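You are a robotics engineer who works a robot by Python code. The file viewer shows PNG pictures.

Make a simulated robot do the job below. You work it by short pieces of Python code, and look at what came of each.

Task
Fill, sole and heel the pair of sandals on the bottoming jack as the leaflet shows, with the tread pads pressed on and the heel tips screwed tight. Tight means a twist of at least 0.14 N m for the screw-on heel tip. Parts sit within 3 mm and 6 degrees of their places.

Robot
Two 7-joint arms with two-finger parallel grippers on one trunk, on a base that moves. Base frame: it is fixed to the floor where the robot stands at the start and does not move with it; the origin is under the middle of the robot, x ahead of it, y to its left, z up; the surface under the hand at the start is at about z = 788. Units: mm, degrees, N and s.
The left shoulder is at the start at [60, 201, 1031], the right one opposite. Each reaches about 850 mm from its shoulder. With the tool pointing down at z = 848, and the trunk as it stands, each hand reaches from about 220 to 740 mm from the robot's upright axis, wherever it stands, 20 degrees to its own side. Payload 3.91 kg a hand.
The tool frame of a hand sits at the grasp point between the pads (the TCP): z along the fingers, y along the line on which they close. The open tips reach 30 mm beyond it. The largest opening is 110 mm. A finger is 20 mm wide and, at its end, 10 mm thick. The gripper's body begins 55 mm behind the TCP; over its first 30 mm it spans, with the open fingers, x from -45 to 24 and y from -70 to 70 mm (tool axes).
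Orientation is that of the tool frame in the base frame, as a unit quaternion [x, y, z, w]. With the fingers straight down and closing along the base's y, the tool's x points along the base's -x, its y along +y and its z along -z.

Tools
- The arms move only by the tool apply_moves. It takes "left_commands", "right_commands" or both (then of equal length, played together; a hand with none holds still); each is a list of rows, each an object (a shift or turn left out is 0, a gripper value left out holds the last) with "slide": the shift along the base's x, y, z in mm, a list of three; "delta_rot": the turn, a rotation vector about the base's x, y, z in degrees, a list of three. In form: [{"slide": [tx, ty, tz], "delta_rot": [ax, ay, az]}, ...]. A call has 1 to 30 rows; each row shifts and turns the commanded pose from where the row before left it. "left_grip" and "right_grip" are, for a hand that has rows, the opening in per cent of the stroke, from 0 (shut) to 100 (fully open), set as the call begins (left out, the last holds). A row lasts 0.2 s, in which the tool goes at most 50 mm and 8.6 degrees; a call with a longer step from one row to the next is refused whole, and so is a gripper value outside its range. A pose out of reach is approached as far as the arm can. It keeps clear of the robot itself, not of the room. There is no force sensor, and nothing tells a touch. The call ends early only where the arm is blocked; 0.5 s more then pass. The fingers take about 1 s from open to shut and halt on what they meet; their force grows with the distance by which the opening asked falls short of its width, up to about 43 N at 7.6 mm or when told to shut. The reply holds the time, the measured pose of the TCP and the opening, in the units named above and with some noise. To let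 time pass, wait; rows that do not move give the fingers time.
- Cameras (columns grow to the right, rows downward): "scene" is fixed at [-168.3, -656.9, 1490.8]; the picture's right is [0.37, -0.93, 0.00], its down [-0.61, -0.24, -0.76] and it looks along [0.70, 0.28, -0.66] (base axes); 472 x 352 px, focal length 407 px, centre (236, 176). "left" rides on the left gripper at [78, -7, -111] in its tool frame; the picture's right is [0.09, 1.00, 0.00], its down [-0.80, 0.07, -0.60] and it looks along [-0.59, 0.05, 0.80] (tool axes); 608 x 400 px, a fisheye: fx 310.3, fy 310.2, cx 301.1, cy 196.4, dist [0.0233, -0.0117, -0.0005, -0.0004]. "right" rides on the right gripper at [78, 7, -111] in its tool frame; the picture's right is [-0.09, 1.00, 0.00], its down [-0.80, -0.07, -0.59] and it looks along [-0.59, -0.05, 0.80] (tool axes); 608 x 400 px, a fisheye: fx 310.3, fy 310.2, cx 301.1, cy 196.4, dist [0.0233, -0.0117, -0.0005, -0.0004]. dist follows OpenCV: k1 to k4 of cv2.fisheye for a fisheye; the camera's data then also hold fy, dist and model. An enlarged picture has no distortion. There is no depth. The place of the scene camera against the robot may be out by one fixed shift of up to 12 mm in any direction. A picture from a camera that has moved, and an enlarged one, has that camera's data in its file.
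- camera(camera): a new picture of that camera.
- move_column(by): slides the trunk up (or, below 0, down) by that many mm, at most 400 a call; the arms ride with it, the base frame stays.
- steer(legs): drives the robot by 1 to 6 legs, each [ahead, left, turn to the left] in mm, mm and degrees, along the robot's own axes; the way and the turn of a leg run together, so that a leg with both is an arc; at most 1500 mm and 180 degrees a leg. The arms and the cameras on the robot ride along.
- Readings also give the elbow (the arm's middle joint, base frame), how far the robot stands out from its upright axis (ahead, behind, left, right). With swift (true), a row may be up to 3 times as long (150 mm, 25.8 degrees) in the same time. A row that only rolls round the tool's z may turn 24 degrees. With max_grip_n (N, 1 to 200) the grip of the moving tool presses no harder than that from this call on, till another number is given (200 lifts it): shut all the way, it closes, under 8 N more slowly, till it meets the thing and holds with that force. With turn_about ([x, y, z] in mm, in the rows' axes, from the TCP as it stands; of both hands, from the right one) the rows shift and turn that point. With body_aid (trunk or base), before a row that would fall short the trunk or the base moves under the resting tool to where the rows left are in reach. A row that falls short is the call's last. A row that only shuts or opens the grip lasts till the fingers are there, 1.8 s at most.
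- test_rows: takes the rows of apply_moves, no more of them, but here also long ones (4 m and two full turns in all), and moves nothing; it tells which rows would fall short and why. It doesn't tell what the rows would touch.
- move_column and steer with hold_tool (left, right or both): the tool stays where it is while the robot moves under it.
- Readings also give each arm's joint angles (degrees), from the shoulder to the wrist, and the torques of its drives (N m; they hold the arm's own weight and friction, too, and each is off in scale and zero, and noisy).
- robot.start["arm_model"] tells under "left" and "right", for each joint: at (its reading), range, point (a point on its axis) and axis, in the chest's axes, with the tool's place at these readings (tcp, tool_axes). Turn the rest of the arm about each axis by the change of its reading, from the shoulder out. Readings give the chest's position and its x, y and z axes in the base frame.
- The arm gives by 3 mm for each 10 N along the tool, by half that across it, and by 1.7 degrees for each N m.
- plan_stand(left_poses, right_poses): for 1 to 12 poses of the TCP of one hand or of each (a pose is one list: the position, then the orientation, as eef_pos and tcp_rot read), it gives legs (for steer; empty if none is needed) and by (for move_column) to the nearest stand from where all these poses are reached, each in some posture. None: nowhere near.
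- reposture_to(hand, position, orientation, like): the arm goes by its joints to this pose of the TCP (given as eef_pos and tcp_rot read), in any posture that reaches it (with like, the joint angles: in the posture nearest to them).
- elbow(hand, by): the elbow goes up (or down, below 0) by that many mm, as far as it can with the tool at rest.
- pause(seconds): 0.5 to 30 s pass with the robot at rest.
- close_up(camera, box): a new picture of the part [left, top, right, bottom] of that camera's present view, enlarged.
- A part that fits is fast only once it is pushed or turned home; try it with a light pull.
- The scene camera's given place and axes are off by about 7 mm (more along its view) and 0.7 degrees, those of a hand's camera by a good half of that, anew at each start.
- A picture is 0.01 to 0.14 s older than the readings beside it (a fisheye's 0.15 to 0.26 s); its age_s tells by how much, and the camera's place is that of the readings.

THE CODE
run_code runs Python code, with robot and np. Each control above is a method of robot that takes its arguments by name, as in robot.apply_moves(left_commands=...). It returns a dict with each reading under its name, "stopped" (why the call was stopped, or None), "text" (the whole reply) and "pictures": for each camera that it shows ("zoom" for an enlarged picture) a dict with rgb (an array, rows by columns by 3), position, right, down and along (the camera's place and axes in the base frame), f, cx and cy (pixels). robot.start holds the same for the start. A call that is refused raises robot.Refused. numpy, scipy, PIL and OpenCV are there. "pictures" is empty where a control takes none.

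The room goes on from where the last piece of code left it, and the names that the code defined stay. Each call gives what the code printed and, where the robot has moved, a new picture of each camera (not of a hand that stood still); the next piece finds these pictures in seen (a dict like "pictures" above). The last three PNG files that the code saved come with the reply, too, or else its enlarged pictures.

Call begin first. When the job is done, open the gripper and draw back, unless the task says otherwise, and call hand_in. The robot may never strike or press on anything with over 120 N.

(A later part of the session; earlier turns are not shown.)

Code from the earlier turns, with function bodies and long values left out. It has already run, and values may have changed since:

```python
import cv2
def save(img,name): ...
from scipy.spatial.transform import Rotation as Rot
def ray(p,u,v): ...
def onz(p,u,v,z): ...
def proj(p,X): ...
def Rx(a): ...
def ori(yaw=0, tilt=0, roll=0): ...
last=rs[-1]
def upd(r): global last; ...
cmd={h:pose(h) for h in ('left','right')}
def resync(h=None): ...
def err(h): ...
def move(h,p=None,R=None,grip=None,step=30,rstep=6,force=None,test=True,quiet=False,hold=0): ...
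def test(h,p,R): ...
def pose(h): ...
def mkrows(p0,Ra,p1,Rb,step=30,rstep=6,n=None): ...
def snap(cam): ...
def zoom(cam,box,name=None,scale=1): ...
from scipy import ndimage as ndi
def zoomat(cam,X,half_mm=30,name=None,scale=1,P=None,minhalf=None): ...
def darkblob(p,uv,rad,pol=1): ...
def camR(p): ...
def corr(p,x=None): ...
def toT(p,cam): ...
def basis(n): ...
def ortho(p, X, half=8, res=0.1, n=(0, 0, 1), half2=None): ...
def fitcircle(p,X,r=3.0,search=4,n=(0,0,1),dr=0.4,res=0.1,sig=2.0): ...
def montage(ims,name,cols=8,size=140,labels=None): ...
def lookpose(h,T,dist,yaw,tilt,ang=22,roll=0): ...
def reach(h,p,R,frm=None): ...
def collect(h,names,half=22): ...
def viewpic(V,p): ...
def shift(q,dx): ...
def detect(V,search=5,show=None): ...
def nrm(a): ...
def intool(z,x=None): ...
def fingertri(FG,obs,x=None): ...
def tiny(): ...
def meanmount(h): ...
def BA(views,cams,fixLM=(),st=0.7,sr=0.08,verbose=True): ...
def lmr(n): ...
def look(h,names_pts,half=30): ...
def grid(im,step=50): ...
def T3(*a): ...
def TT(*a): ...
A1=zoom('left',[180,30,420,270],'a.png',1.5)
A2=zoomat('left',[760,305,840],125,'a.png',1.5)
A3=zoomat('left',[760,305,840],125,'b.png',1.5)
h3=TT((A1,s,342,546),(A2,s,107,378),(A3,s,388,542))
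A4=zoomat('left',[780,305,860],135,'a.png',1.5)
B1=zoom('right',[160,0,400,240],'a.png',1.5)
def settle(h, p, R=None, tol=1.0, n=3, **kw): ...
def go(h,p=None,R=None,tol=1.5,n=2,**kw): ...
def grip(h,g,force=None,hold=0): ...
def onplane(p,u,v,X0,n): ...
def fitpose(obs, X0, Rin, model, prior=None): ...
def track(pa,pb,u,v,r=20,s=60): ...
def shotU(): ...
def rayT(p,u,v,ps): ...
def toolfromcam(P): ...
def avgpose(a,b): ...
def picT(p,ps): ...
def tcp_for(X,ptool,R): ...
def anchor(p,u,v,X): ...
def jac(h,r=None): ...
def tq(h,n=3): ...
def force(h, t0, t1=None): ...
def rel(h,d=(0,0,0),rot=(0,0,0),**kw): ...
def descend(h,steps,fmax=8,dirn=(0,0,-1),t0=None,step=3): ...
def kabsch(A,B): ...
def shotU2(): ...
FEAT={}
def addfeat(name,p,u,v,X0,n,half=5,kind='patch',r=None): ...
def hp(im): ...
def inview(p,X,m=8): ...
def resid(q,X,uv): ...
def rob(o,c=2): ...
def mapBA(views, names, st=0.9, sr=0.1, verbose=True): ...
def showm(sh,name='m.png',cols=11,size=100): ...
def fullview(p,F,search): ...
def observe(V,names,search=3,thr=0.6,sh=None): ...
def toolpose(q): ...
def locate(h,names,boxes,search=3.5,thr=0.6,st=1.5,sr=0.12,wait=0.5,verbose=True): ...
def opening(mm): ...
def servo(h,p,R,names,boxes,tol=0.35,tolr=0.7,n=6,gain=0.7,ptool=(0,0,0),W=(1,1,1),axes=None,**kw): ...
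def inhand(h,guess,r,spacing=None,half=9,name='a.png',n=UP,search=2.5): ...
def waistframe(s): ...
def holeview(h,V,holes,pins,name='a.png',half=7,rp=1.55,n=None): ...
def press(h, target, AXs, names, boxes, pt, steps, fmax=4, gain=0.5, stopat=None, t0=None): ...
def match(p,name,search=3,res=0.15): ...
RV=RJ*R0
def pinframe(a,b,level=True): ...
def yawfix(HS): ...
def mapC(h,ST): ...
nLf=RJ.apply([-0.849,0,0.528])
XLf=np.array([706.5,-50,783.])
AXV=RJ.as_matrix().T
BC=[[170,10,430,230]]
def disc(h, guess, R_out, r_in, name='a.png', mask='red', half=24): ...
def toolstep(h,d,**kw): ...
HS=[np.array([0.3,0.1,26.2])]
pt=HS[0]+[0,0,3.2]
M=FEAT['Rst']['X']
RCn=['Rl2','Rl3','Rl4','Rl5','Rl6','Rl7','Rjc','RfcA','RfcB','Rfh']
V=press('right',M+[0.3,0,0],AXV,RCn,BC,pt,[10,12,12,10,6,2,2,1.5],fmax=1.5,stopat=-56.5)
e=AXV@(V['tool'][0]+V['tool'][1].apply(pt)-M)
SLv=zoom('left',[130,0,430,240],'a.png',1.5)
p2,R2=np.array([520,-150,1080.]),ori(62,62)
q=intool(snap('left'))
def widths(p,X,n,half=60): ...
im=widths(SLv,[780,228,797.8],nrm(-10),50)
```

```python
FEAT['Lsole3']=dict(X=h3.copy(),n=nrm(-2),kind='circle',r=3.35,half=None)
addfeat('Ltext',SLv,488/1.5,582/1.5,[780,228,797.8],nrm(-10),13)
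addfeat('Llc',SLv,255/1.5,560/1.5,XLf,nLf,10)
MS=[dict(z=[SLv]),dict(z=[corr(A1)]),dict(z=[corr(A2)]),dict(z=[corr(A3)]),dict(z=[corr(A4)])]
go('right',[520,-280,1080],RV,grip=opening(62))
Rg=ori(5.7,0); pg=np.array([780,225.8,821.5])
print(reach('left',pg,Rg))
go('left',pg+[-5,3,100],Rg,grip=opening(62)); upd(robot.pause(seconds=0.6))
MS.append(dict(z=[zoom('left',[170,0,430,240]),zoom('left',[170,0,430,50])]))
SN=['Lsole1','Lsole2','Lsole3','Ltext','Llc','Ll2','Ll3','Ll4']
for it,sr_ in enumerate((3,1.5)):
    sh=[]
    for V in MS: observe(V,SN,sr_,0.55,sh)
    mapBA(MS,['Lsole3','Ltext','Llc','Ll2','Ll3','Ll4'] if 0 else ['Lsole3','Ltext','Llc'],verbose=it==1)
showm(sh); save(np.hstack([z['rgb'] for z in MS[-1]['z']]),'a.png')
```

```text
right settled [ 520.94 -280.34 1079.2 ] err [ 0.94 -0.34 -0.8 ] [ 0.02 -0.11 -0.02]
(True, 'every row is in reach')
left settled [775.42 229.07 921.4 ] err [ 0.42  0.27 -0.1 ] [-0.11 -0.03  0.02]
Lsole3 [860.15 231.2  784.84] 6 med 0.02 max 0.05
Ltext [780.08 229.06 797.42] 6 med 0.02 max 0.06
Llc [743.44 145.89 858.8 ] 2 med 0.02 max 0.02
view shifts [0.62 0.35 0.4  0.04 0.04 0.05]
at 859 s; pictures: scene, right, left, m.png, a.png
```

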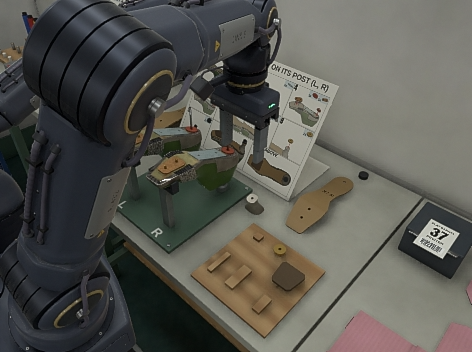

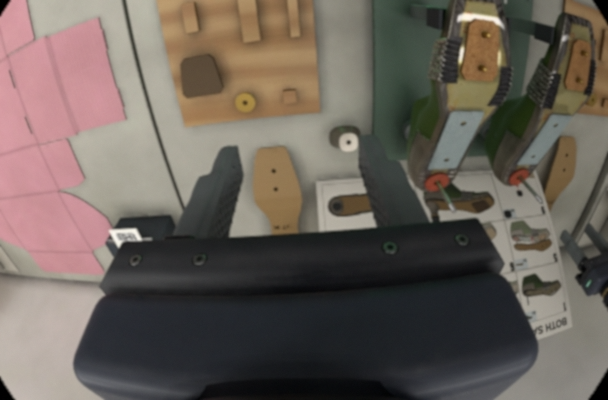

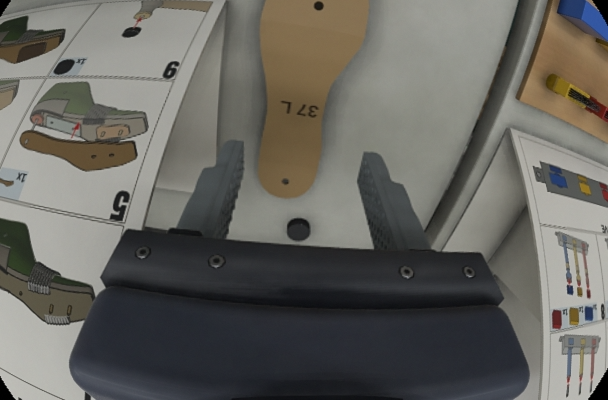

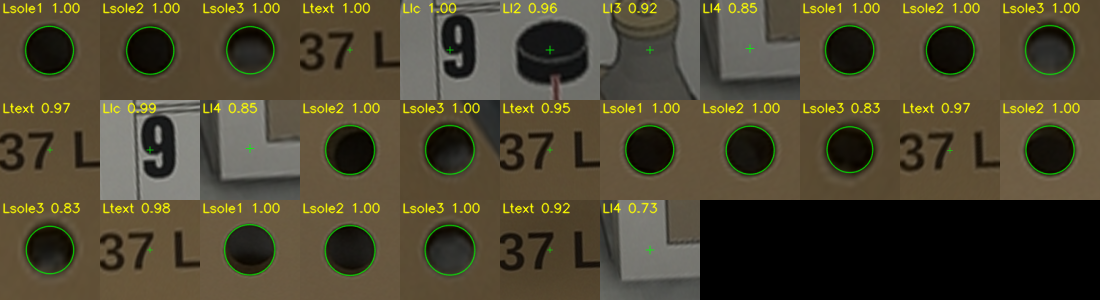

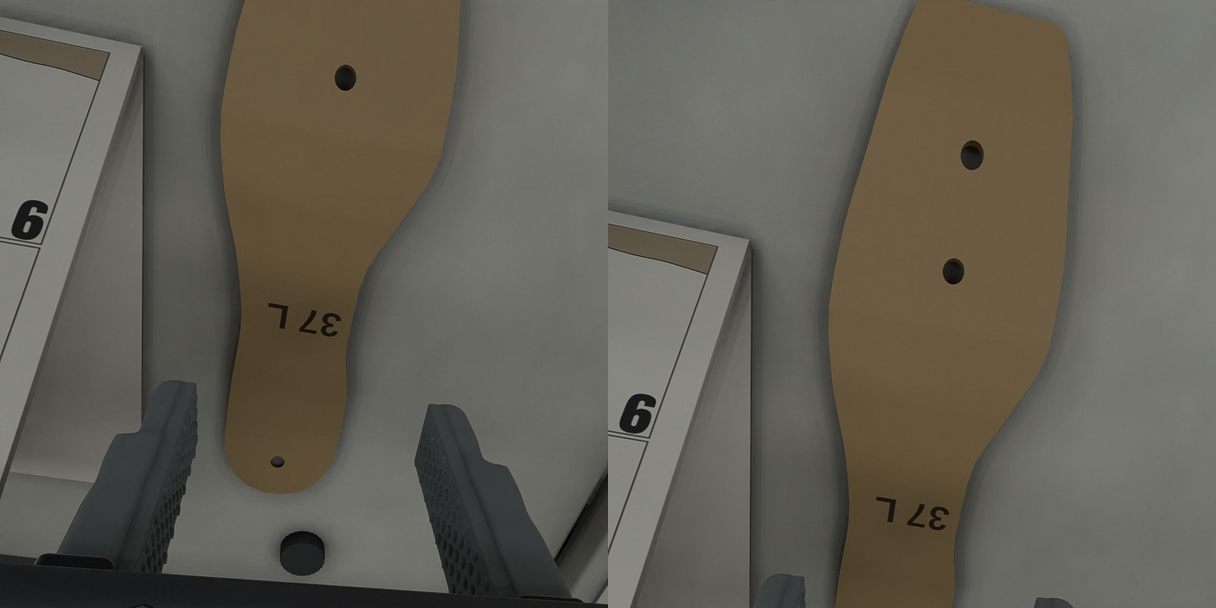

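```python
pg=np.array([780,225.8,821.3]); SN=['Lsole1','Lsole2','Lsole3','Ltext','Ll4']; BS=[[170,0,430,240],[170,0,430,50]]
V=servo('left',pg+[0,1,98],Rg,SN,BS,tol=1.2)
rel('left',(0,0,-45),step=8); V=servo('left',pg+[0,0.5,53],Rg,SN,BS,tol=1.2,W=(0.6,1,0.4))
t0=np.array(last['left_joint torques'])
rel('left',(0,0,-35),step=8); V=servo('left',pg+[0,0,18],Rg,SN,BS,tol=1.0,W=(0.6,1,0.4)); print(force('left',t0))
rel('left',(0,0,-17),step=5); V=servo('left',pg,Rg,SN,BS,tol=0.55,W=(0.5,1,0.8)); print(force('left',t0),V['e'])
assert V['ok']
grip('left',0,force=25,hold=2)
V0=locate('left',SN,BS)
rel('left',(-3,2,20),step=4)
upd(robot.pause(seconds=1.0)); Zs1=zoom('left',BS[1])
save(np.hstack([V0['z'][1]['rgb'],Zs1['rgb']]),'a.png')
```

```text
servo 0 e [ 5.04 -3.53 -2.05] er [-0.01 -0.08  0.13] n 5 res 0.09
  servo 1 e [ 2.37 -0.85  0.38] er [ 0.05 -0.08  0.13] n 5 res 0.07
  servo 2 e [ 0.39 -0.27  0.2 ] er [ 0.09 -0.06  0.12] n 5 res 0.08
  servo 0 e [ 0.64 -0.13 -1.18] er [ 0.06 -0.05  0.14] n 5 res 0.1
  servo 0 e [-0.05 -1.36 -0.19] er [ 0.02 -0.13  0.11] n 4 res 0.06
  servo 1 e [-0.04 -1.28 -0.15] er [ 0.03 -0.14  0.12] n 4 res 0.06
  servo 2 e [ 0.88  0.5  -0.08] er [ 0.07 -0.03  0.13] n 5 res 0.13
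[-0.03 -0.04 -0.14]
  servo 0 e [ 0.77  0.69 -2.14] er [ 0.05 -0.04  0.14] n 3 res 0.09
  servo 1 e [-0.16 -0.43 -0.03] er [ 0.15 -0.1   0.11] n 3 res 0.06
[ 0.07 -0.05 -0.02] {'Lsole1': 0.03, 'Lsole2': 0.06, 'Ltext': 0.03}
left grip -> 49.5 None err [-0.41  2.15  0.21] [0.19 0.17 0.02]
  loc [779.85 227.   821.54] dx [ 0.14  0.61 -0.57 -0.01  0.05  0.  ] sd [0.27 0.29 0.17] {'Lsole1': 0.04, 'Lsole2': 0.07, 'Ltext': 0.02}
at 879 s; pictures: scene, left, a.png
```

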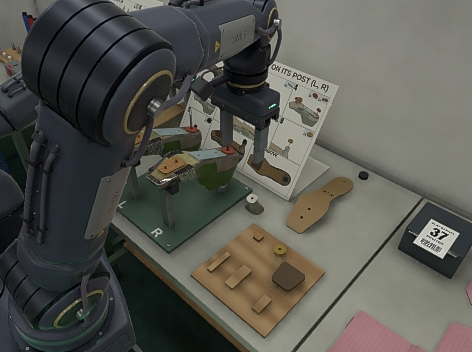

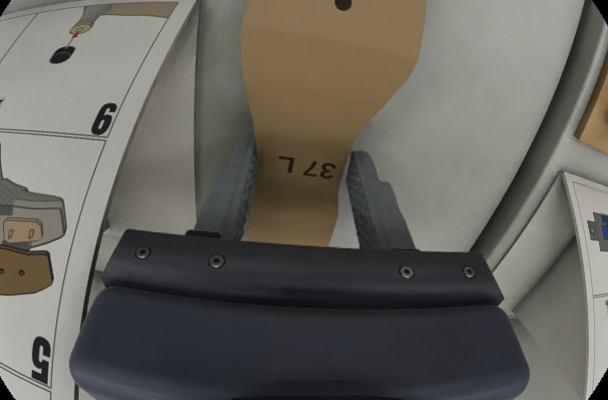

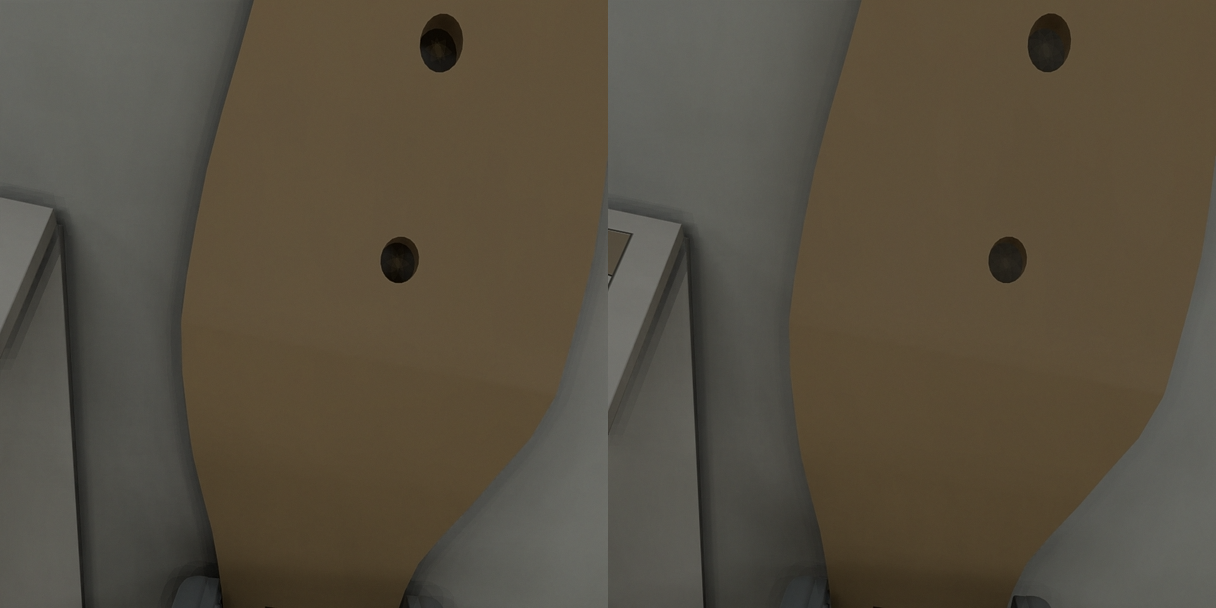

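```python
def soleplan(s,V0):
    p,R=V0['tool']; H=[R.inv().apply(FEAT[s+'sole%d'%i]['X']-p) for i in (1,2,3)]
    up=R.inv().apply([0,0,1.]); d=H[2]-H[0]; l=np.cross(up,d); l/=np.linalg.norm(l)
    e=H[1]-H[0]; e-=l*(e@l); e/=np.linalg.norm(e); n=np.cross(e,l)
    A=np.array([e,l,n])   # sole axes in the tool frame
    print('holes in the sole frame',[A@(h-H[0]) for h in H])
    f1,stp=FEAT[s+'f1']['X'],FEAT[s+'st']['X']; M,AX,_=pinframe(f1,stp); print('pins',AX@(FEAT[s+'f2']['X']-f1),AX@(stp-f1))
    return H,A,AX,Rot.from_matrix(AX.T@A)
H,A,AX,Rs=soleplan('L',V0); print(H,Rs.apply([0,0,1]))
pt3=H[2]-A[2]*3.5; pt1=H[0]-A[2]*3.5; pt2=H[1]-A[2]*3.5
go('right',[480,-400,1100],RV)
rel('left',(-10,10,100),step=12); move('left',[660,230,1060],step=20)
ST=FEAT['Lst']['X']; hv=tcp_for(ST+[0,0,12],pt3,Rs); print(hv)
go('left',hv+[0,0,35],Rs,step=20,rstep=3); go('left',hv,Rs,step=10,tol=1.0); upd(robot.pause(seconds=0.8))
za=zoom('left',[0,0,300,240]); zb=zoom('left',[300,0,608,240]); save(np.hstack([za['rgb'],zb['rgb']]),'a.png')
Sc=zoomat('scene',ST,45,'b.png',2)
```

```text
holes in the sole frame [array([0., 0., 0.]), array([30.02,  0.04, -0.  ]), array([186.92,  -0.  , -53.37])]
pins [29.95  0.05  0.27] [187.03   0.    -3.62]
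[array([113.13,   9.61,  24.35]), array([83.87,  7.64, 17.93]), array([-80.41,  -3.98,  36.49])] [-0.21 -0.   -0.98]
right settled [ 479.28 -397.88 1099.9 ] err [-0.72  2.12 -0.1 ] [-0.27  0.18 -0.02]
left at [ 658.17  231.69 1061.2 ] err [-1.83  1.69  1.2 ] [-0.14  0.08 -0.1 ] w 49.5
[ 572.72    9.29 1025.29]
left settled [ 571.51    8.96 1060.8 ] err [-1.21 -0.33  0.51] [ 0.16 -0.13 -0.14]
left settled [ 573.1     9.29 1024.8 ] err [ 0.38  0.   -0.49] [ 0.16 -0.13 -0.14]
at 892 s; pictures: scene, right, left, a.png, b.png
```

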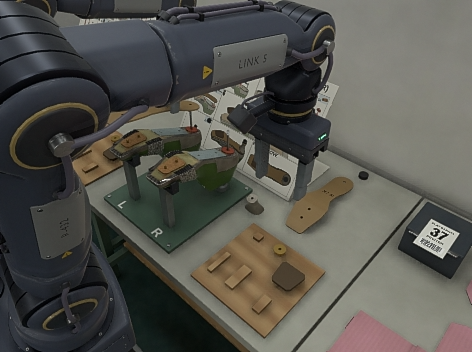

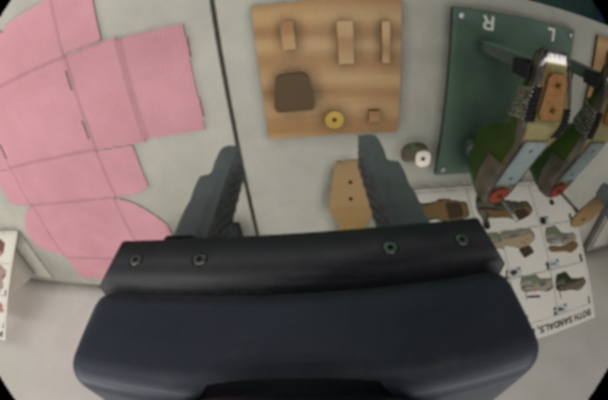

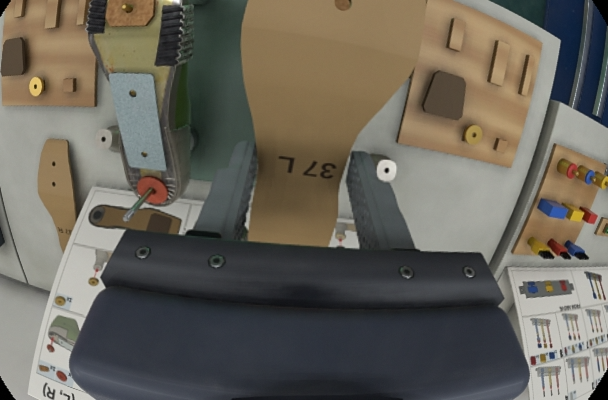

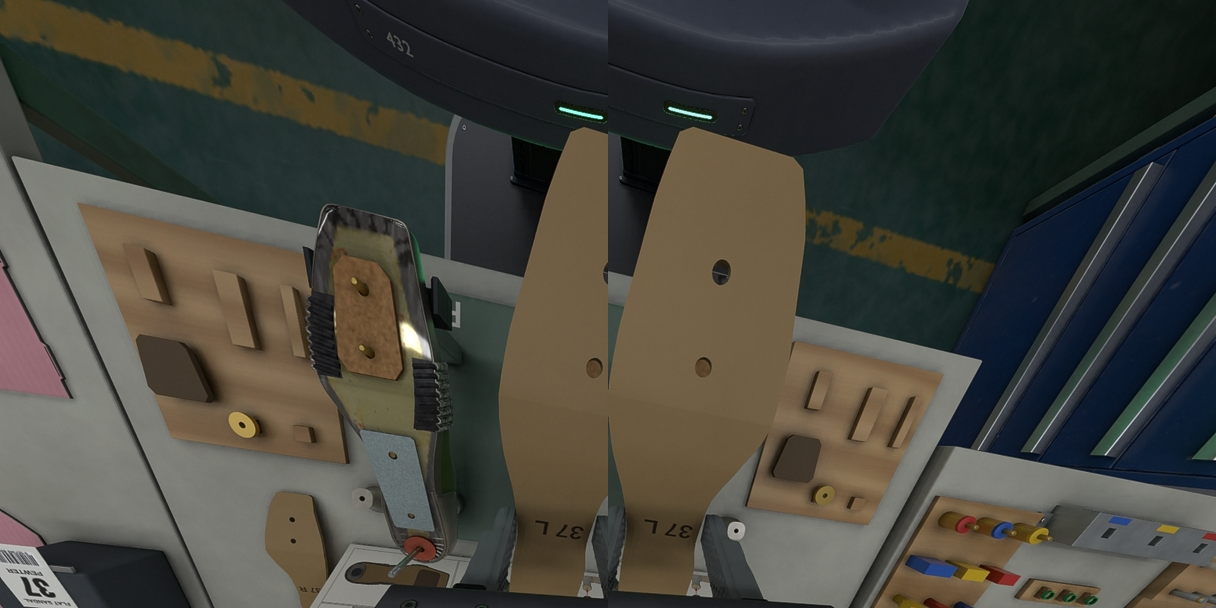

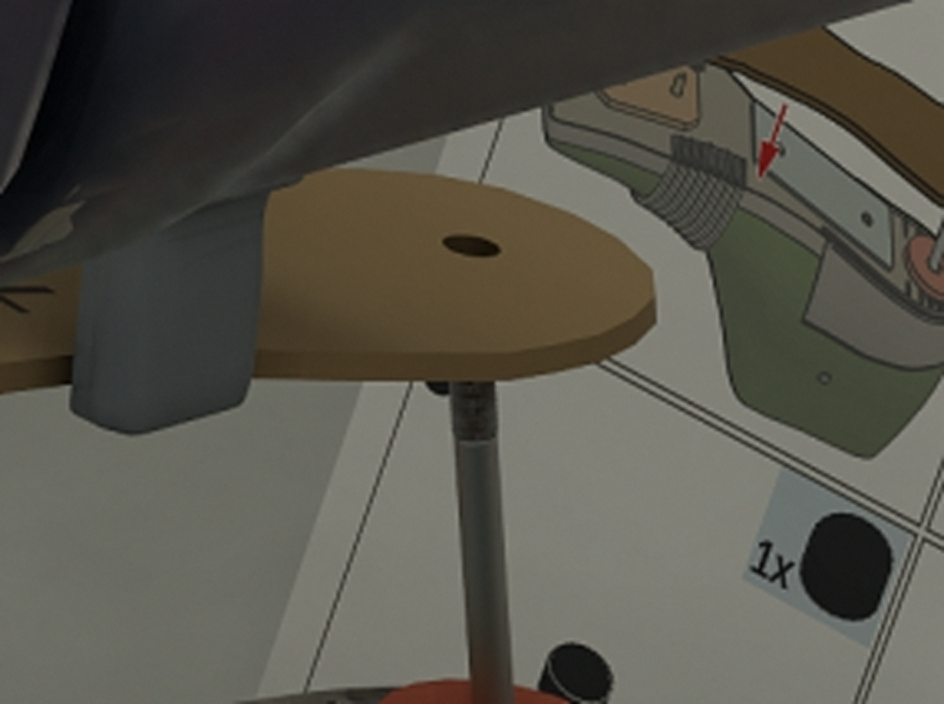

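```python
SNl=['Lheel','Lyel','Ryel','Rheel','Rsole1','Rsole2','Rstrap','Rfh','RfcA','RfcB','Rl4']; BSl=[[10,30,220,240],[350,60,530,240]]
V=locate('left',SNl,BSl); showm(V['sh'])
print('h3 by hand camera',V['tool'][0]+V['tool'][1].apply(H[2])-ST)
p2,R2=lookpose('right',ST+[0,0,0],270,97,42); print(p2,reach('right',p2,R2))
go('right',p2+[0,-60,40],R2); go('right',p2,R2); upd(robot.pause(seconds=0.6))
Or=zoomat('right',ST+[0,0,-10],35,'a.png',1.5)
```

```text
loc [ 574.21    8.56 1024.88] dx [ 0.35 -0.28 -0.79  0.14  0.1   0.05] sd [0.17 0.1  0.07] {'Lheel': 0.16, 'Lyel': 0.09, 'Ryel': 0.55, 'Rheel': 1.01, 'Rsole1': 0.09, 'Rsole2': 0.16, 'Rstrap': 1.0, 'Rfh': 0.37, 'RfcA': 0.16, 'RfcB': 0.64}
h3 by hand camera [ 1.39 -0.62 14.95]
[ 663.87  -95.73 1045.  ] (True, 'every row is in reach')
right settled [ 662.72 -155.38 1084.5 ] err [-1.15  0.34 -0.5 ] [-0.01  0.02 -0.09]
right settled [ 663.11  -95.73 1045.2 ] err [-0.76 -0.    0.2 ] [0.01 0.11 0.39]
at 901 s; pictures: scene, right, m.png, a.png
```

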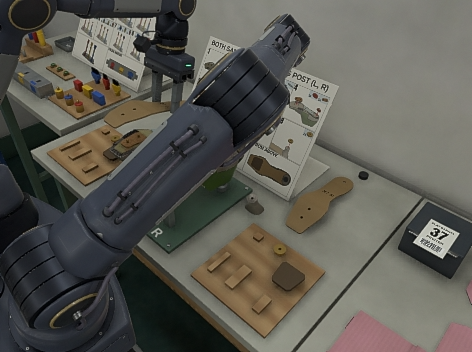

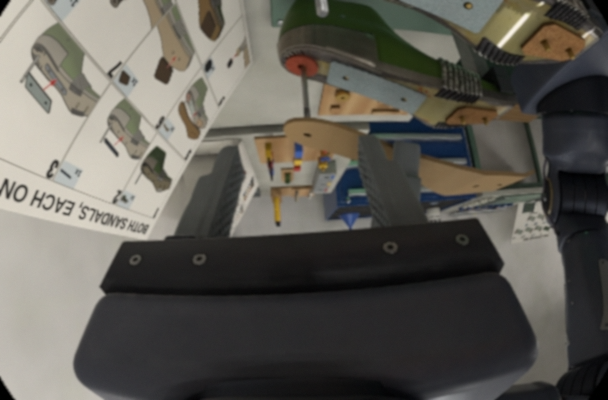

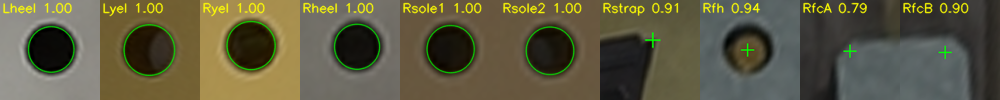

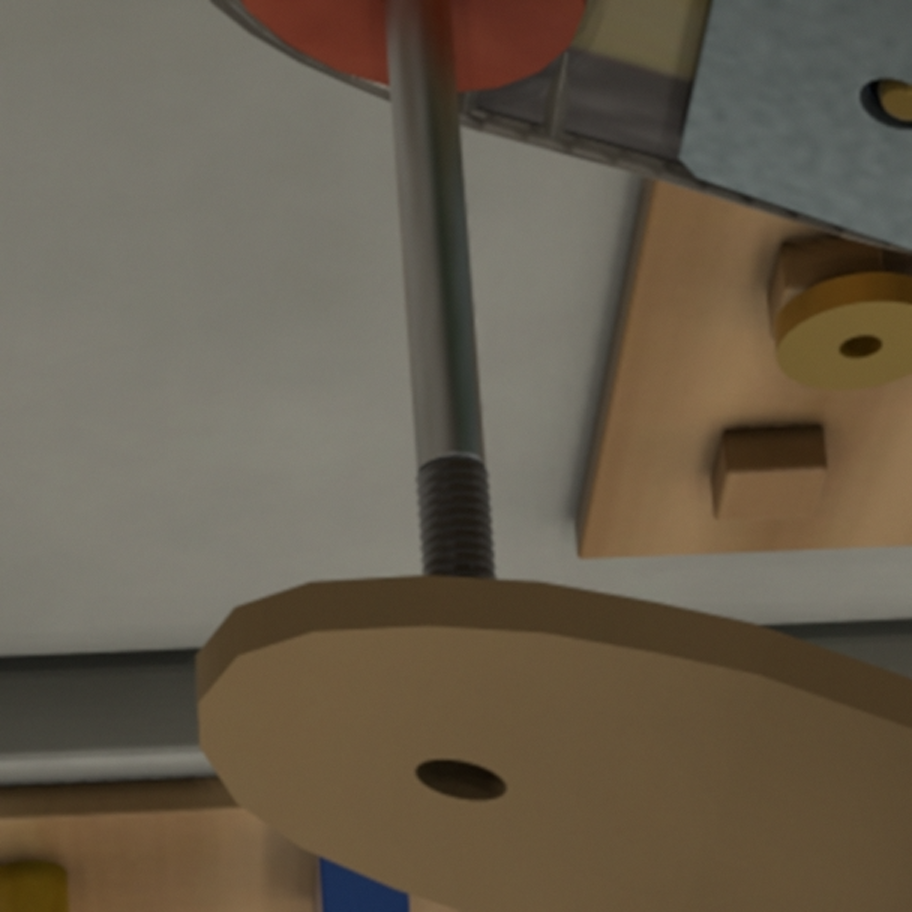

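```python
def relocal(V,tag,half=None):
    out=[]
    for i,n,uv in V['obs']:
        q=V['q'][i]; F=FEAT[n]; X=onplane(q,*uv,F['X'],F['n']); o,d=ray(q,*uv); X=o+d*((F['X']-o)@d)
        G=dict(F); G['X']=X
        if F['kind']=='patch': G.update(ref=q,uv=np.array(uv))
        FEAT[tag+n]=G; out.append(tag+n)
    return out
SLn=relocal(V,'a'); STb=ST+[0.4+0.2,-0.3,0]
V=servo('left',STb+[0,0,9],Rs,SLn,BSl,ptool=pt3,axes=AX,W=(1,1,0.2),tol=0.6,tolr=0.5)
rel('left',(0,0,-6),step=3)
V=servo('left',STb+[0,0,3],Rs,SLn,BSl,ptool=pt3,axes=AX,W=(1,1,0.4),tol=0.6,tolr=0.5)
print('h1',AX@(V['tool'][0]+V['tool'][1].apply(pt1)-FEAT['Lf1']['X']))
if V['ok']: V=press('left',STb,AX,SLn,BSl,pt3,[1.5,1.5,1.5,1.5,2],fmax=1.5,stopat=-4.5)
Or=zoomat('right',ST+[0,0,-10],35,'a.png',1)
Zs2=zoom('left',BS[1]); print(track(Zs1,Zs2,441,42,25,12),track(Zs1,Zs2,399,260,35,20))
```

```text
servo 0 e [-0.84 -0.03 -2.44] er [-0.26 -0.12  0.13] n 10 res 0.05
  servo 1 e [ 0.15 -0.23 -0.69] er [-0.26 -0.11  0.13] n 10 res 0.05
  servo 0 e [ 0.06  0.13 -1.36] er [-0.27 -0.11  0.13] n 10 res 0.05
h1 [ 0.73 -0.28 54.45]
  step 1.5 at [ 0.05 -0.47  2.64] F [0.02 0.01 0.22] n 10 res 0.06
  step 1.5 at [ 0.24 -0.71  0.79] F [ 0.09 -0.01  0.18] n 10 res 0.07
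  step 1.5 at [-0.71 -0.84 -0.89] F [-0.    0.04  0.05] n 10 res 0.08
  step 1.5 at [-0.23 -0.65 -2.7 ] F [ 0.09 -0.03 -0.04] n 10 res 0.08
  step 2 at [-0.63 -0.25 -4.46] F [ 0.03 -0.01 -0.03] n 10 res 0.08
(array([-1.78, -1.  ]), 0.8874264359474182) (array([-0.98, -0.89]), 0.9588261842727661)
at 910 s; pictures: scene, left, a.png
```

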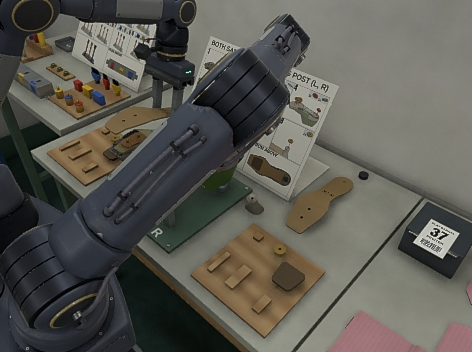

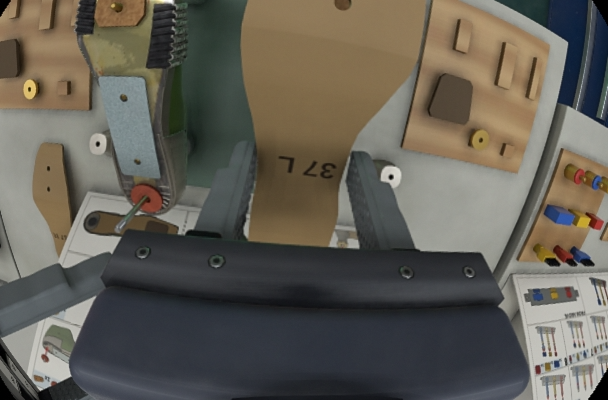

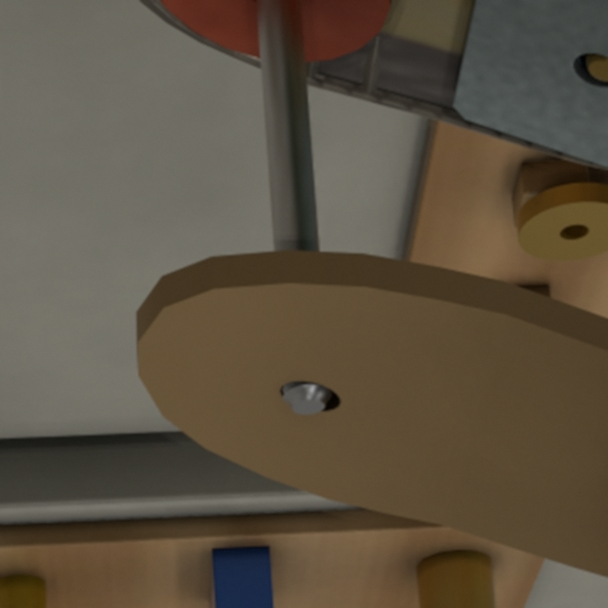

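```python
V=press('left',STb+[0.2,0,0],AX,SLn,BSl,pt3,[5,6,6,6,6,6,5,3],fmax=2.5,stopat=-47)
def soleview(h,V,H,s,name='a.png'):
    z=zoom(h,[190,0,440,30] if h=='left' else [160,0,410,30]); q=shift(z,V['dx']); im=np.clip((z['rgb']/255.)**0.7*255,0,255).astype(np.uint8); ims=[]
    for X,n in zip(H[:2],('f1','f2')):
        for t in np.linspace(0,2*np.pi,12,endpoint=False):
            uv=proj(q,FEAT[s+n]['X']+1.55*np.array([np.cos(t),np.sin(t),0])); cv2.circle(im,(int(uv[0]*16),int(uv[1]*16)),10,(0,255,0),-1,cv2.LINE_AA,4)
    for X in H[:2]:
        uv=proj(intool(z),X); ims.append(cv2.resize(cv2.getRectSubPix(im,(120,120),(float(uv[0]),float(uv[1]))),None,fx=3,fy=3,interpolation=cv2.INTER_CUBIC))
    save(np.hstack(ims),name)
    print('h1',AX@(V['tool'][0]+V['tool'][1].apply(pt1)-FEAT[s+'f1']['X']),'h2',AX@(V['tool'][0]+V['tool'][1].apply(pt2)-FEAT[s+'f2']['X']))
soleview('left',V,H,'L')
Zs2=zoom('left',BS[1]); print(track(Zs1,Zs2,441,42,25,12),track(Zs1,Zs2,399,260,35,20))
```

```text
step 5 at [ -0.3   -0.49 -10.07] F [ 0.05  0.07 -0.06] n 10 res 0.07
  step 6 at [  0.11  -0.07 -14.96] F [ 0.13  0.03 -0.14] n 10 res 0.1
  step 6 at [ -0.86   0.26 -21.49] F [ 0.1   0.04 -0.2 ] n 10 res 0.11
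  step 6 at [  0.02   0.27 -27.09] F [ 0.16 -0.01 -0.29] n 10 res 0.14
  step 6 at [  0.04   0.11 -33.01] F [ 0.22 -0.03 -0.08] n 10 res 0.16
  step 6 at [  0.45   0.65 -39.02] F [-1.36 -0.16  0.73] n 10 res 0.16
  step 5 at [  0.46   0.65 -44.6 ] F [-1.99  0.25  0.72] n 10 res 0.09
  step 3 at [ -0.06  -0.25 -47.26] F [ 0.15 -0.08 -0.15] n 10 res 0.11
h1 [ 1.21 -0.29  3.77] h2 [ 1.28 -0.34  3.3 ]
(array([-2.42, -1.  ]), 0.838930606842041) (array([-1.47, -0.98]), 0.8859487771987915)
at 922 s; pictures: scene, left, a.png
```

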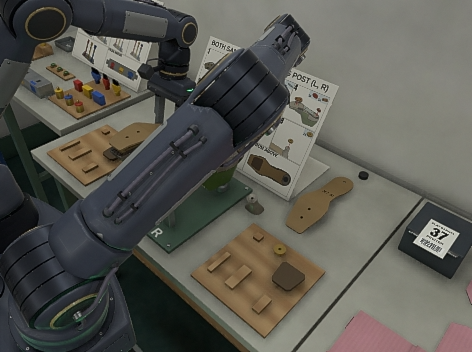

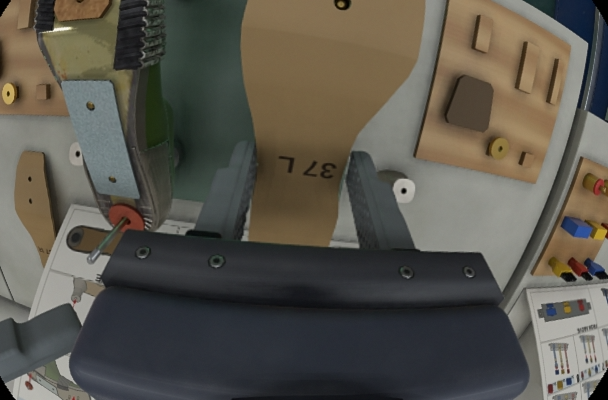

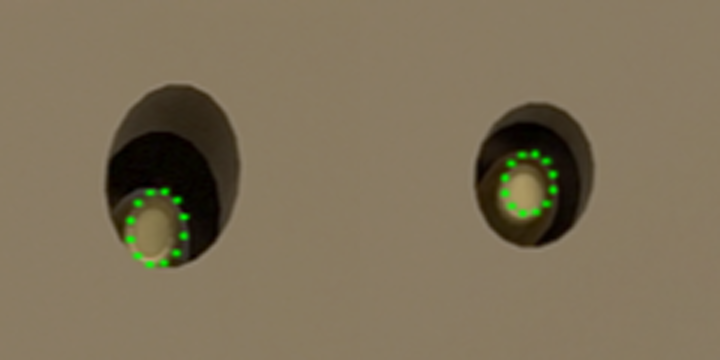

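```python
V=press('left',STb+[-0.3,0,0],AX,SLn,BSl,pt3,[1.5,1.5,1.5,2,2,1.5,1,1,1],fmax=2.5,stopat=-58.5)
soleview('left',V,H,'L')
Zs2=zoom('left',BS[1]); print(track(Zs1,Zs2,399,260,35,20))
Or=zoomat('right',ST+[-40,0,-40],70,'b.png',1.5)
```

```text
step 1.5 at [  0.63  -0.16 -49.45] F [ 0.05  0.01 -0.17] n 10 res 0.11
  step 1.5 at [  0.06   0.36 -51.17] F [0.09 0.   0.  ] n 10 res 0.09
  step 1.5 at [  0.12   0.1  -52.81] F [ 0.01 -0.01 -0.02] n 10 res 0.09
  step 2 at [  0.17  -0.14 -54.44] F [ 0.03 -0.04  0.01] n 10 res 0.11
  step 2 at [  0.18  -0.5  -56.54] F [ 0.   -0.03  0.16] n 10 res 0.14
  step 1.5 at [  0.1   -0.12 -56.64] F [1.93 0.24 4.24] n 10 res 0.19
h1 [ 0.82  0.08 -5.77] h2 [ 0.89 -0.04 -6.22]
(array([-1.64, -1.24]), 0.6178380846977234)
at 929 s; pictures: scene, left, a.png, b.png
```

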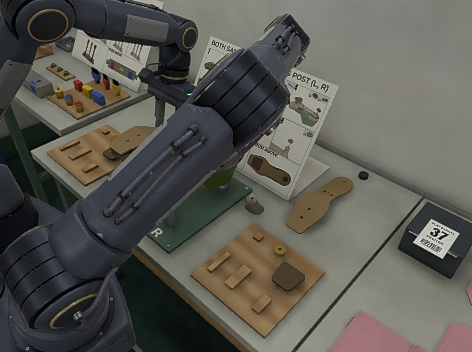

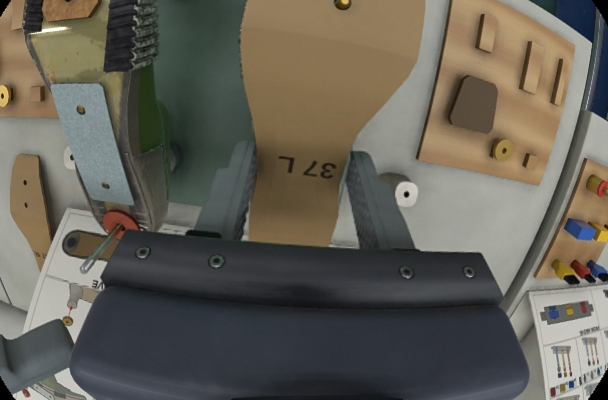

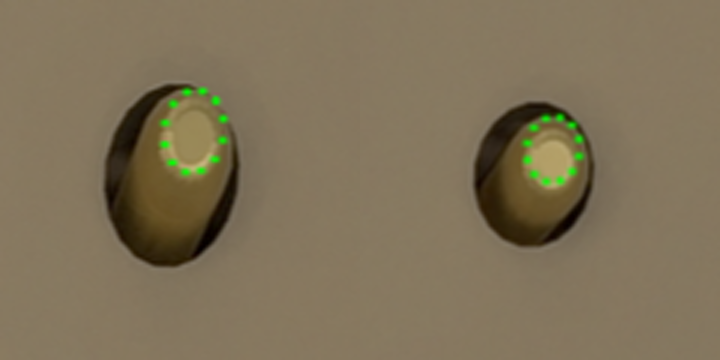

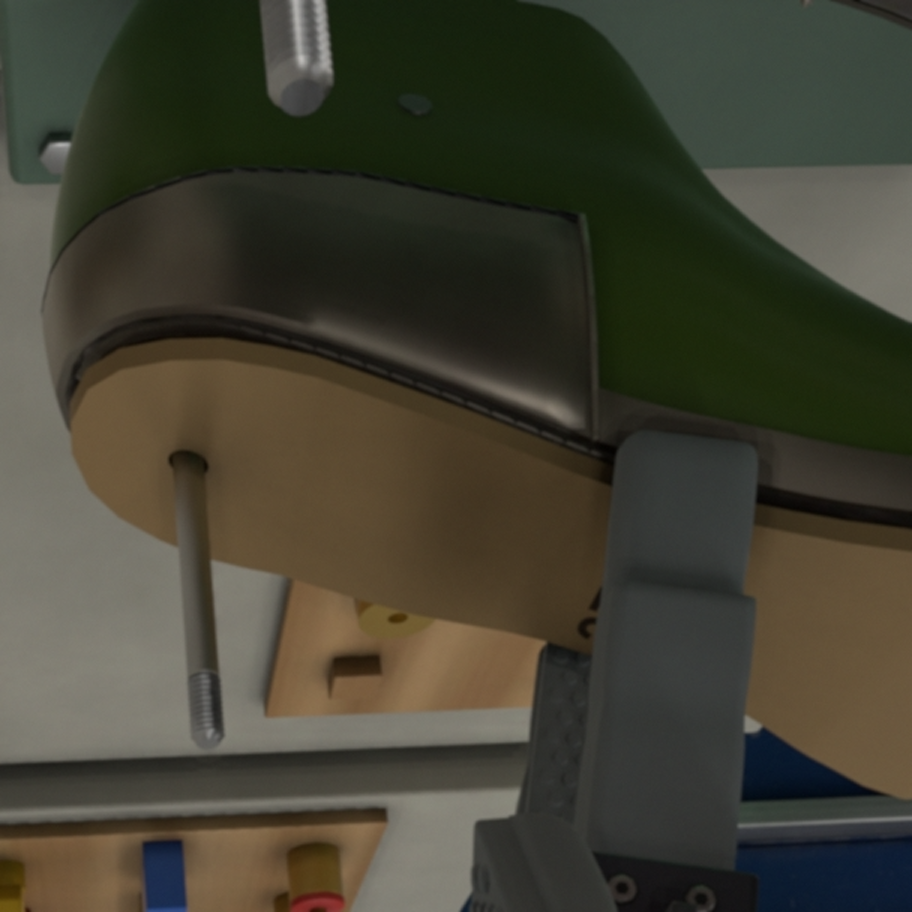

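```python
rel('left',(0,0,0.8))
grip('left',opening(64),hold=3)
rel('left',(0,0,50),step=8); rel('left',(0,0,50),step=15)
go('right',cmd['right'][0]+[-30,-100,20],cmd['right'][1]); go('right',[600,-340,1060],RV)
p2,R2=lookpose('left',[545,12,935],300,-88,60); print(p2)
go('left',[560,170,1080],RV,grip=100); go('left',p2+[0,20,50],R2); go('left',p2,R2); upd(robot.pause(seconds=0.6))
za=zoomat('left',[470,12,952],50); zb=zoomat('left',[615,12,915],55)
save(np.hstack([za['rgb'],zb['rgb']])[::-1,::-1][100:500],'a.png')
```

```text
left grip -> 64.4 None err [-0.32 -2.4  -0.48] [-0.2   0.37 -0.1 ]
right settled [ 634.27 -196.31 1064.5 ] err [ 0.4  -0.59 -0.5 ] [0.03 0.02 0.18]
right settled [ 600.32 -339.88 1059.1 ] err [ 0.32  0.12 -0.9 ] [0.04 0.36 0.09]
[546.34 174.1  988.8 ]
left settled [ 559.9   170.96 1080.7 ] err [-0.1   0.96  0.7 ] [-0.07  0.34  0.09]
left settled [ 546.41  194.5  1038.4 ] err [ 0.07  0.4  -0.4 ] [-0.12 -0.09 -0.08]
left settled [545.74 173.56 989.4 ] err [-0.6  -0.54  0.6 ] [-0.25 -0.12 -0.06]
at 949 s; pictures: scene, right, left, a.png
```

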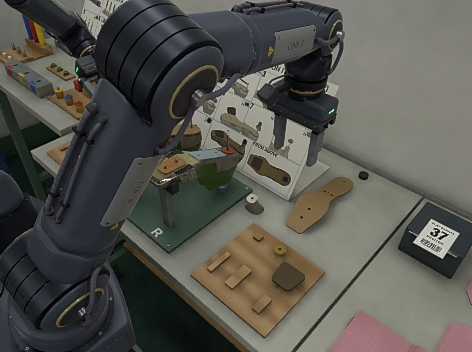

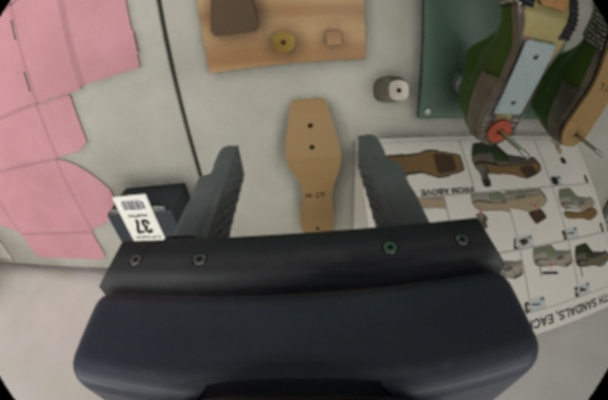

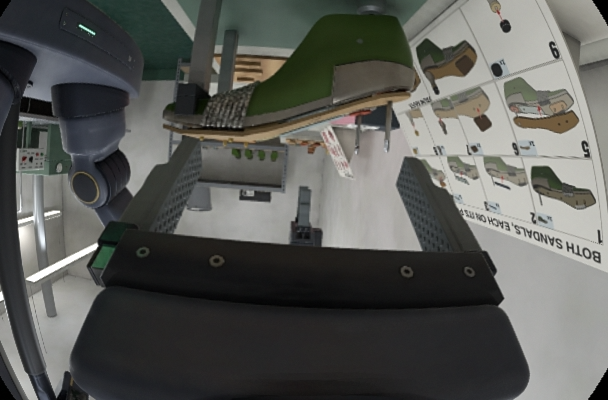

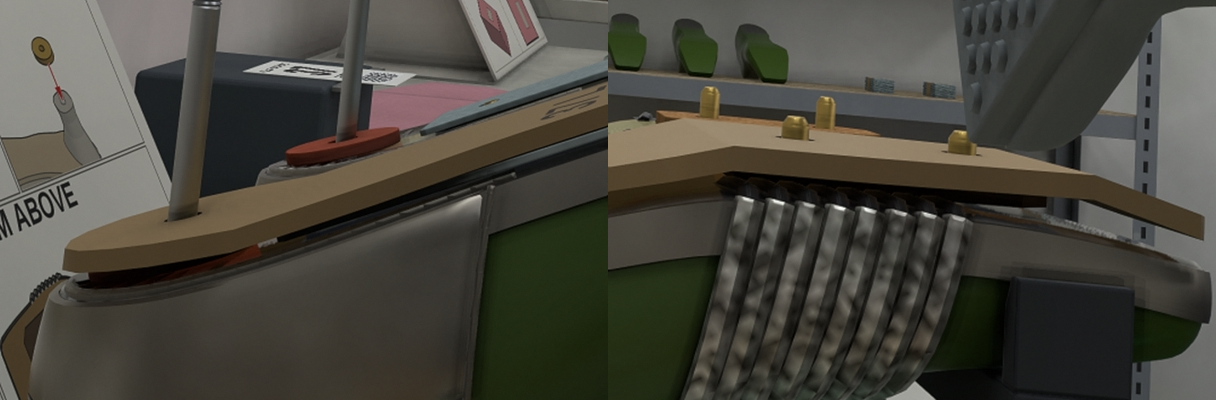

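```python
go('left',p2+[0,30,70],R2); go('left',[520,230,1080],RV)
Rg=ori(-2.3,0); pg=np.array([797.0,-327.2,819.85]); print(reach('right',pg,Rg),reach('right',pg+[-5,-3,100],Rg))
go('right',[700,-330,980],ori(0,5),grip=opening(78)); upd(robot.pause(seconds=0.6))
SRv=zoom('right',[170,0,440,240],'a.png',1.5)
go('right',[720,-400,960],ori(0,5)); upd(robot.pause(seconds=0.6)); SRv2=zoom('right',[200,0,480,240])
```

```text
left settled [ 545.11  203.69 1057.4 ] err [-1.23 -0.4  -1.4 ] [-0.08 -0.04  0.  ]
left settled [ 518.34  231.38 1079.2 ] err [-1.66  1.38 -0.8 ] [0.11 0.02 0.09]
(True, 'every row is in reach') (True, 'every row is in reach')
right settled [ 699.57 -330.34  980.8 ] err [-0.43 -0.34  0.8 ] [ 0.08 -0.12 -0.1 ]
right settled [ 720.82 -400.54  959.  ] err [ 0.82 -0.54 -1.  ] [ 0.19 -0.1   0.01]
at 961 s; pictures: scene, right, left, a.png
```

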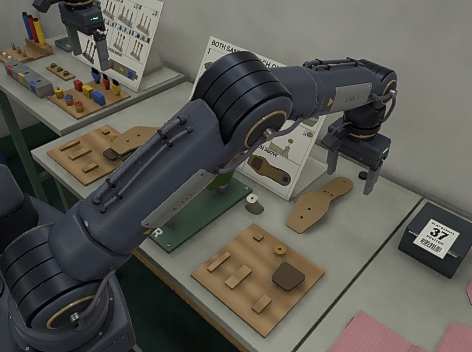

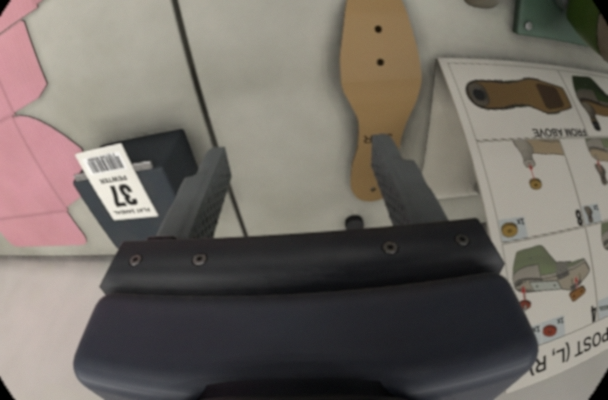

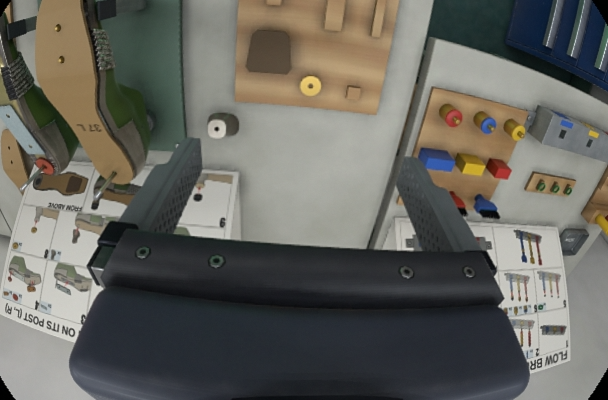

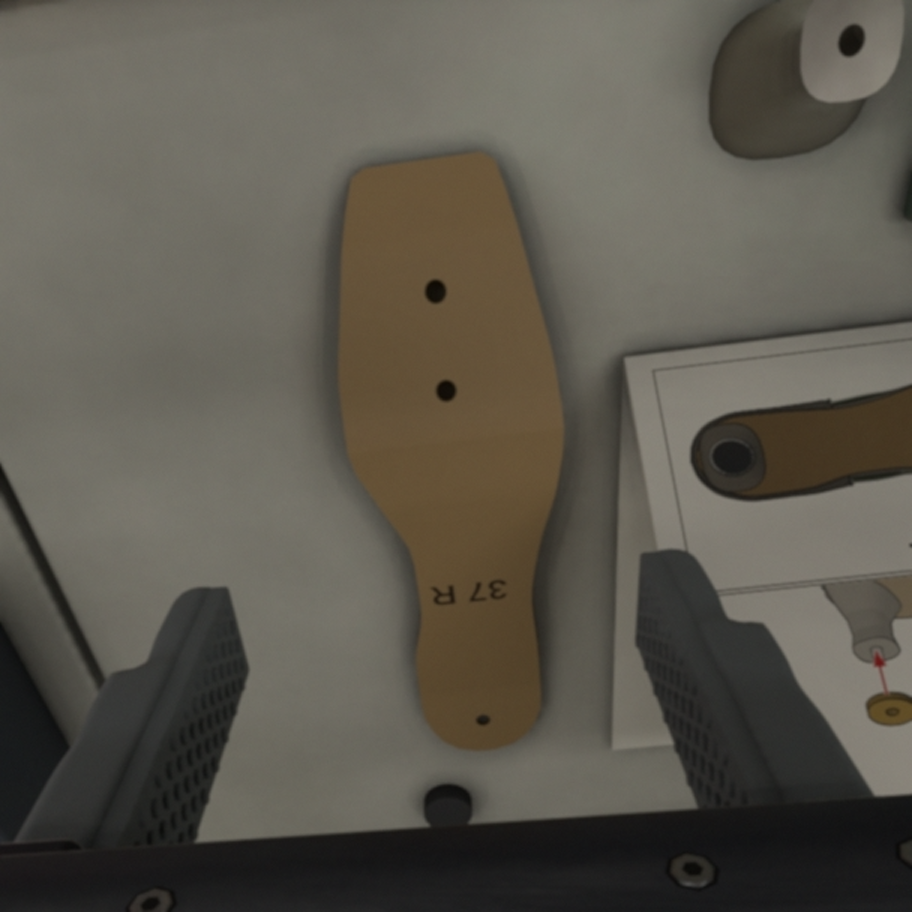

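```python
FEAT['Rsole3']=dict(X=np.array([877.5,-320,783.4]),n=nrm(-2),kind='circle',r=3.35,half=None)
addfeat('Rtext',SRv,469/1.5,592/1.5,[797.3,-322,796],nrm(-10),13)
go('right',pg+[-5,-3,100],Rg,grip=opening(78)); upd(robot.pause(seconds=0.6))
BSr=[[170,0,430,240],[170,0,430,50]]
MSr=[dict(z=[SRv]),dict(z=[SRv2]),dict(z=[corr(B1)]),dict(z=[zoom('right',b) for b in BSr])]
SNr=['Rsole1','Rsole2','Rsole3','Rtext','Rl4']
for it,sr_ in enumerate((3,1.5)):
    sh=[]
    for V in MSr: observe(V,SNr,sr_,0.55,sh)
    mapBA(MSr,['Rsole3','Rtext'],verbose=it==1)
q=shift(SRv,MSr[0]['dx']); print('leaflet',onz(q,624/1.5,356/1.5,782),onz(q,612/1.5,749/1.5,780.5))
im=widths(q,FEAT['Rtext']['X'],nrm(-10),30)
print(np.linalg.norm(FEAT['Rsole3']['X']-FEAT['Rsole1']['X']),np.linalg.norm(FEAT['Lsole3']['X']-FEAT['Lsole1']['X']))
showm(sh)
```

```text
right settled [ 791.96 -330.66  919.5 ] err [-0.04 -0.46 -0.35] [ 0.13 -0.09 -0.01]
Rsole3 [ 878.32 -319.85  783.28] 2 med 0.03 max 0.03
Rtext [ 797.86 -321.98  795.41] 4 med 0.03 max 0.05
view shifts [0.65 0.61 0.6  0.04 0.03 0.05]
leaflet [ 714.16 -261.32  782.  ] [ 907.01 -255.63  780.5 ]
u 818 z 791.9  v -344.4..-294.8 w 49.6 c -319.6
u 813 z 792.8  v -343.6..-295.4 w 48.2 c -319.5
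u 808 z 793.7  v -343.2..-295.6 w 47.6 c -319.4
u 803 z 794.5  v -342.8..-295.8 w 47.0 c -319.3
u 798 z 795.4  v -342.8..-295.8 w 47.0 c -319.3
u 793 z 796.3  v -342.8..-295.4 w 47.4 c -319.1
u 788 z 797.1  v -342.8..-295.2 w 47.6 c -319.0
u 783 z 798.0  v -343.0..-294.4 w 48.6 c -318.7
u 778 z 798.9  v -343.4..-293.6 w 49.8 c -318.5
195.1784359107017 194.3914240353352
at 964 s; pictures: scene, right, m.png
```

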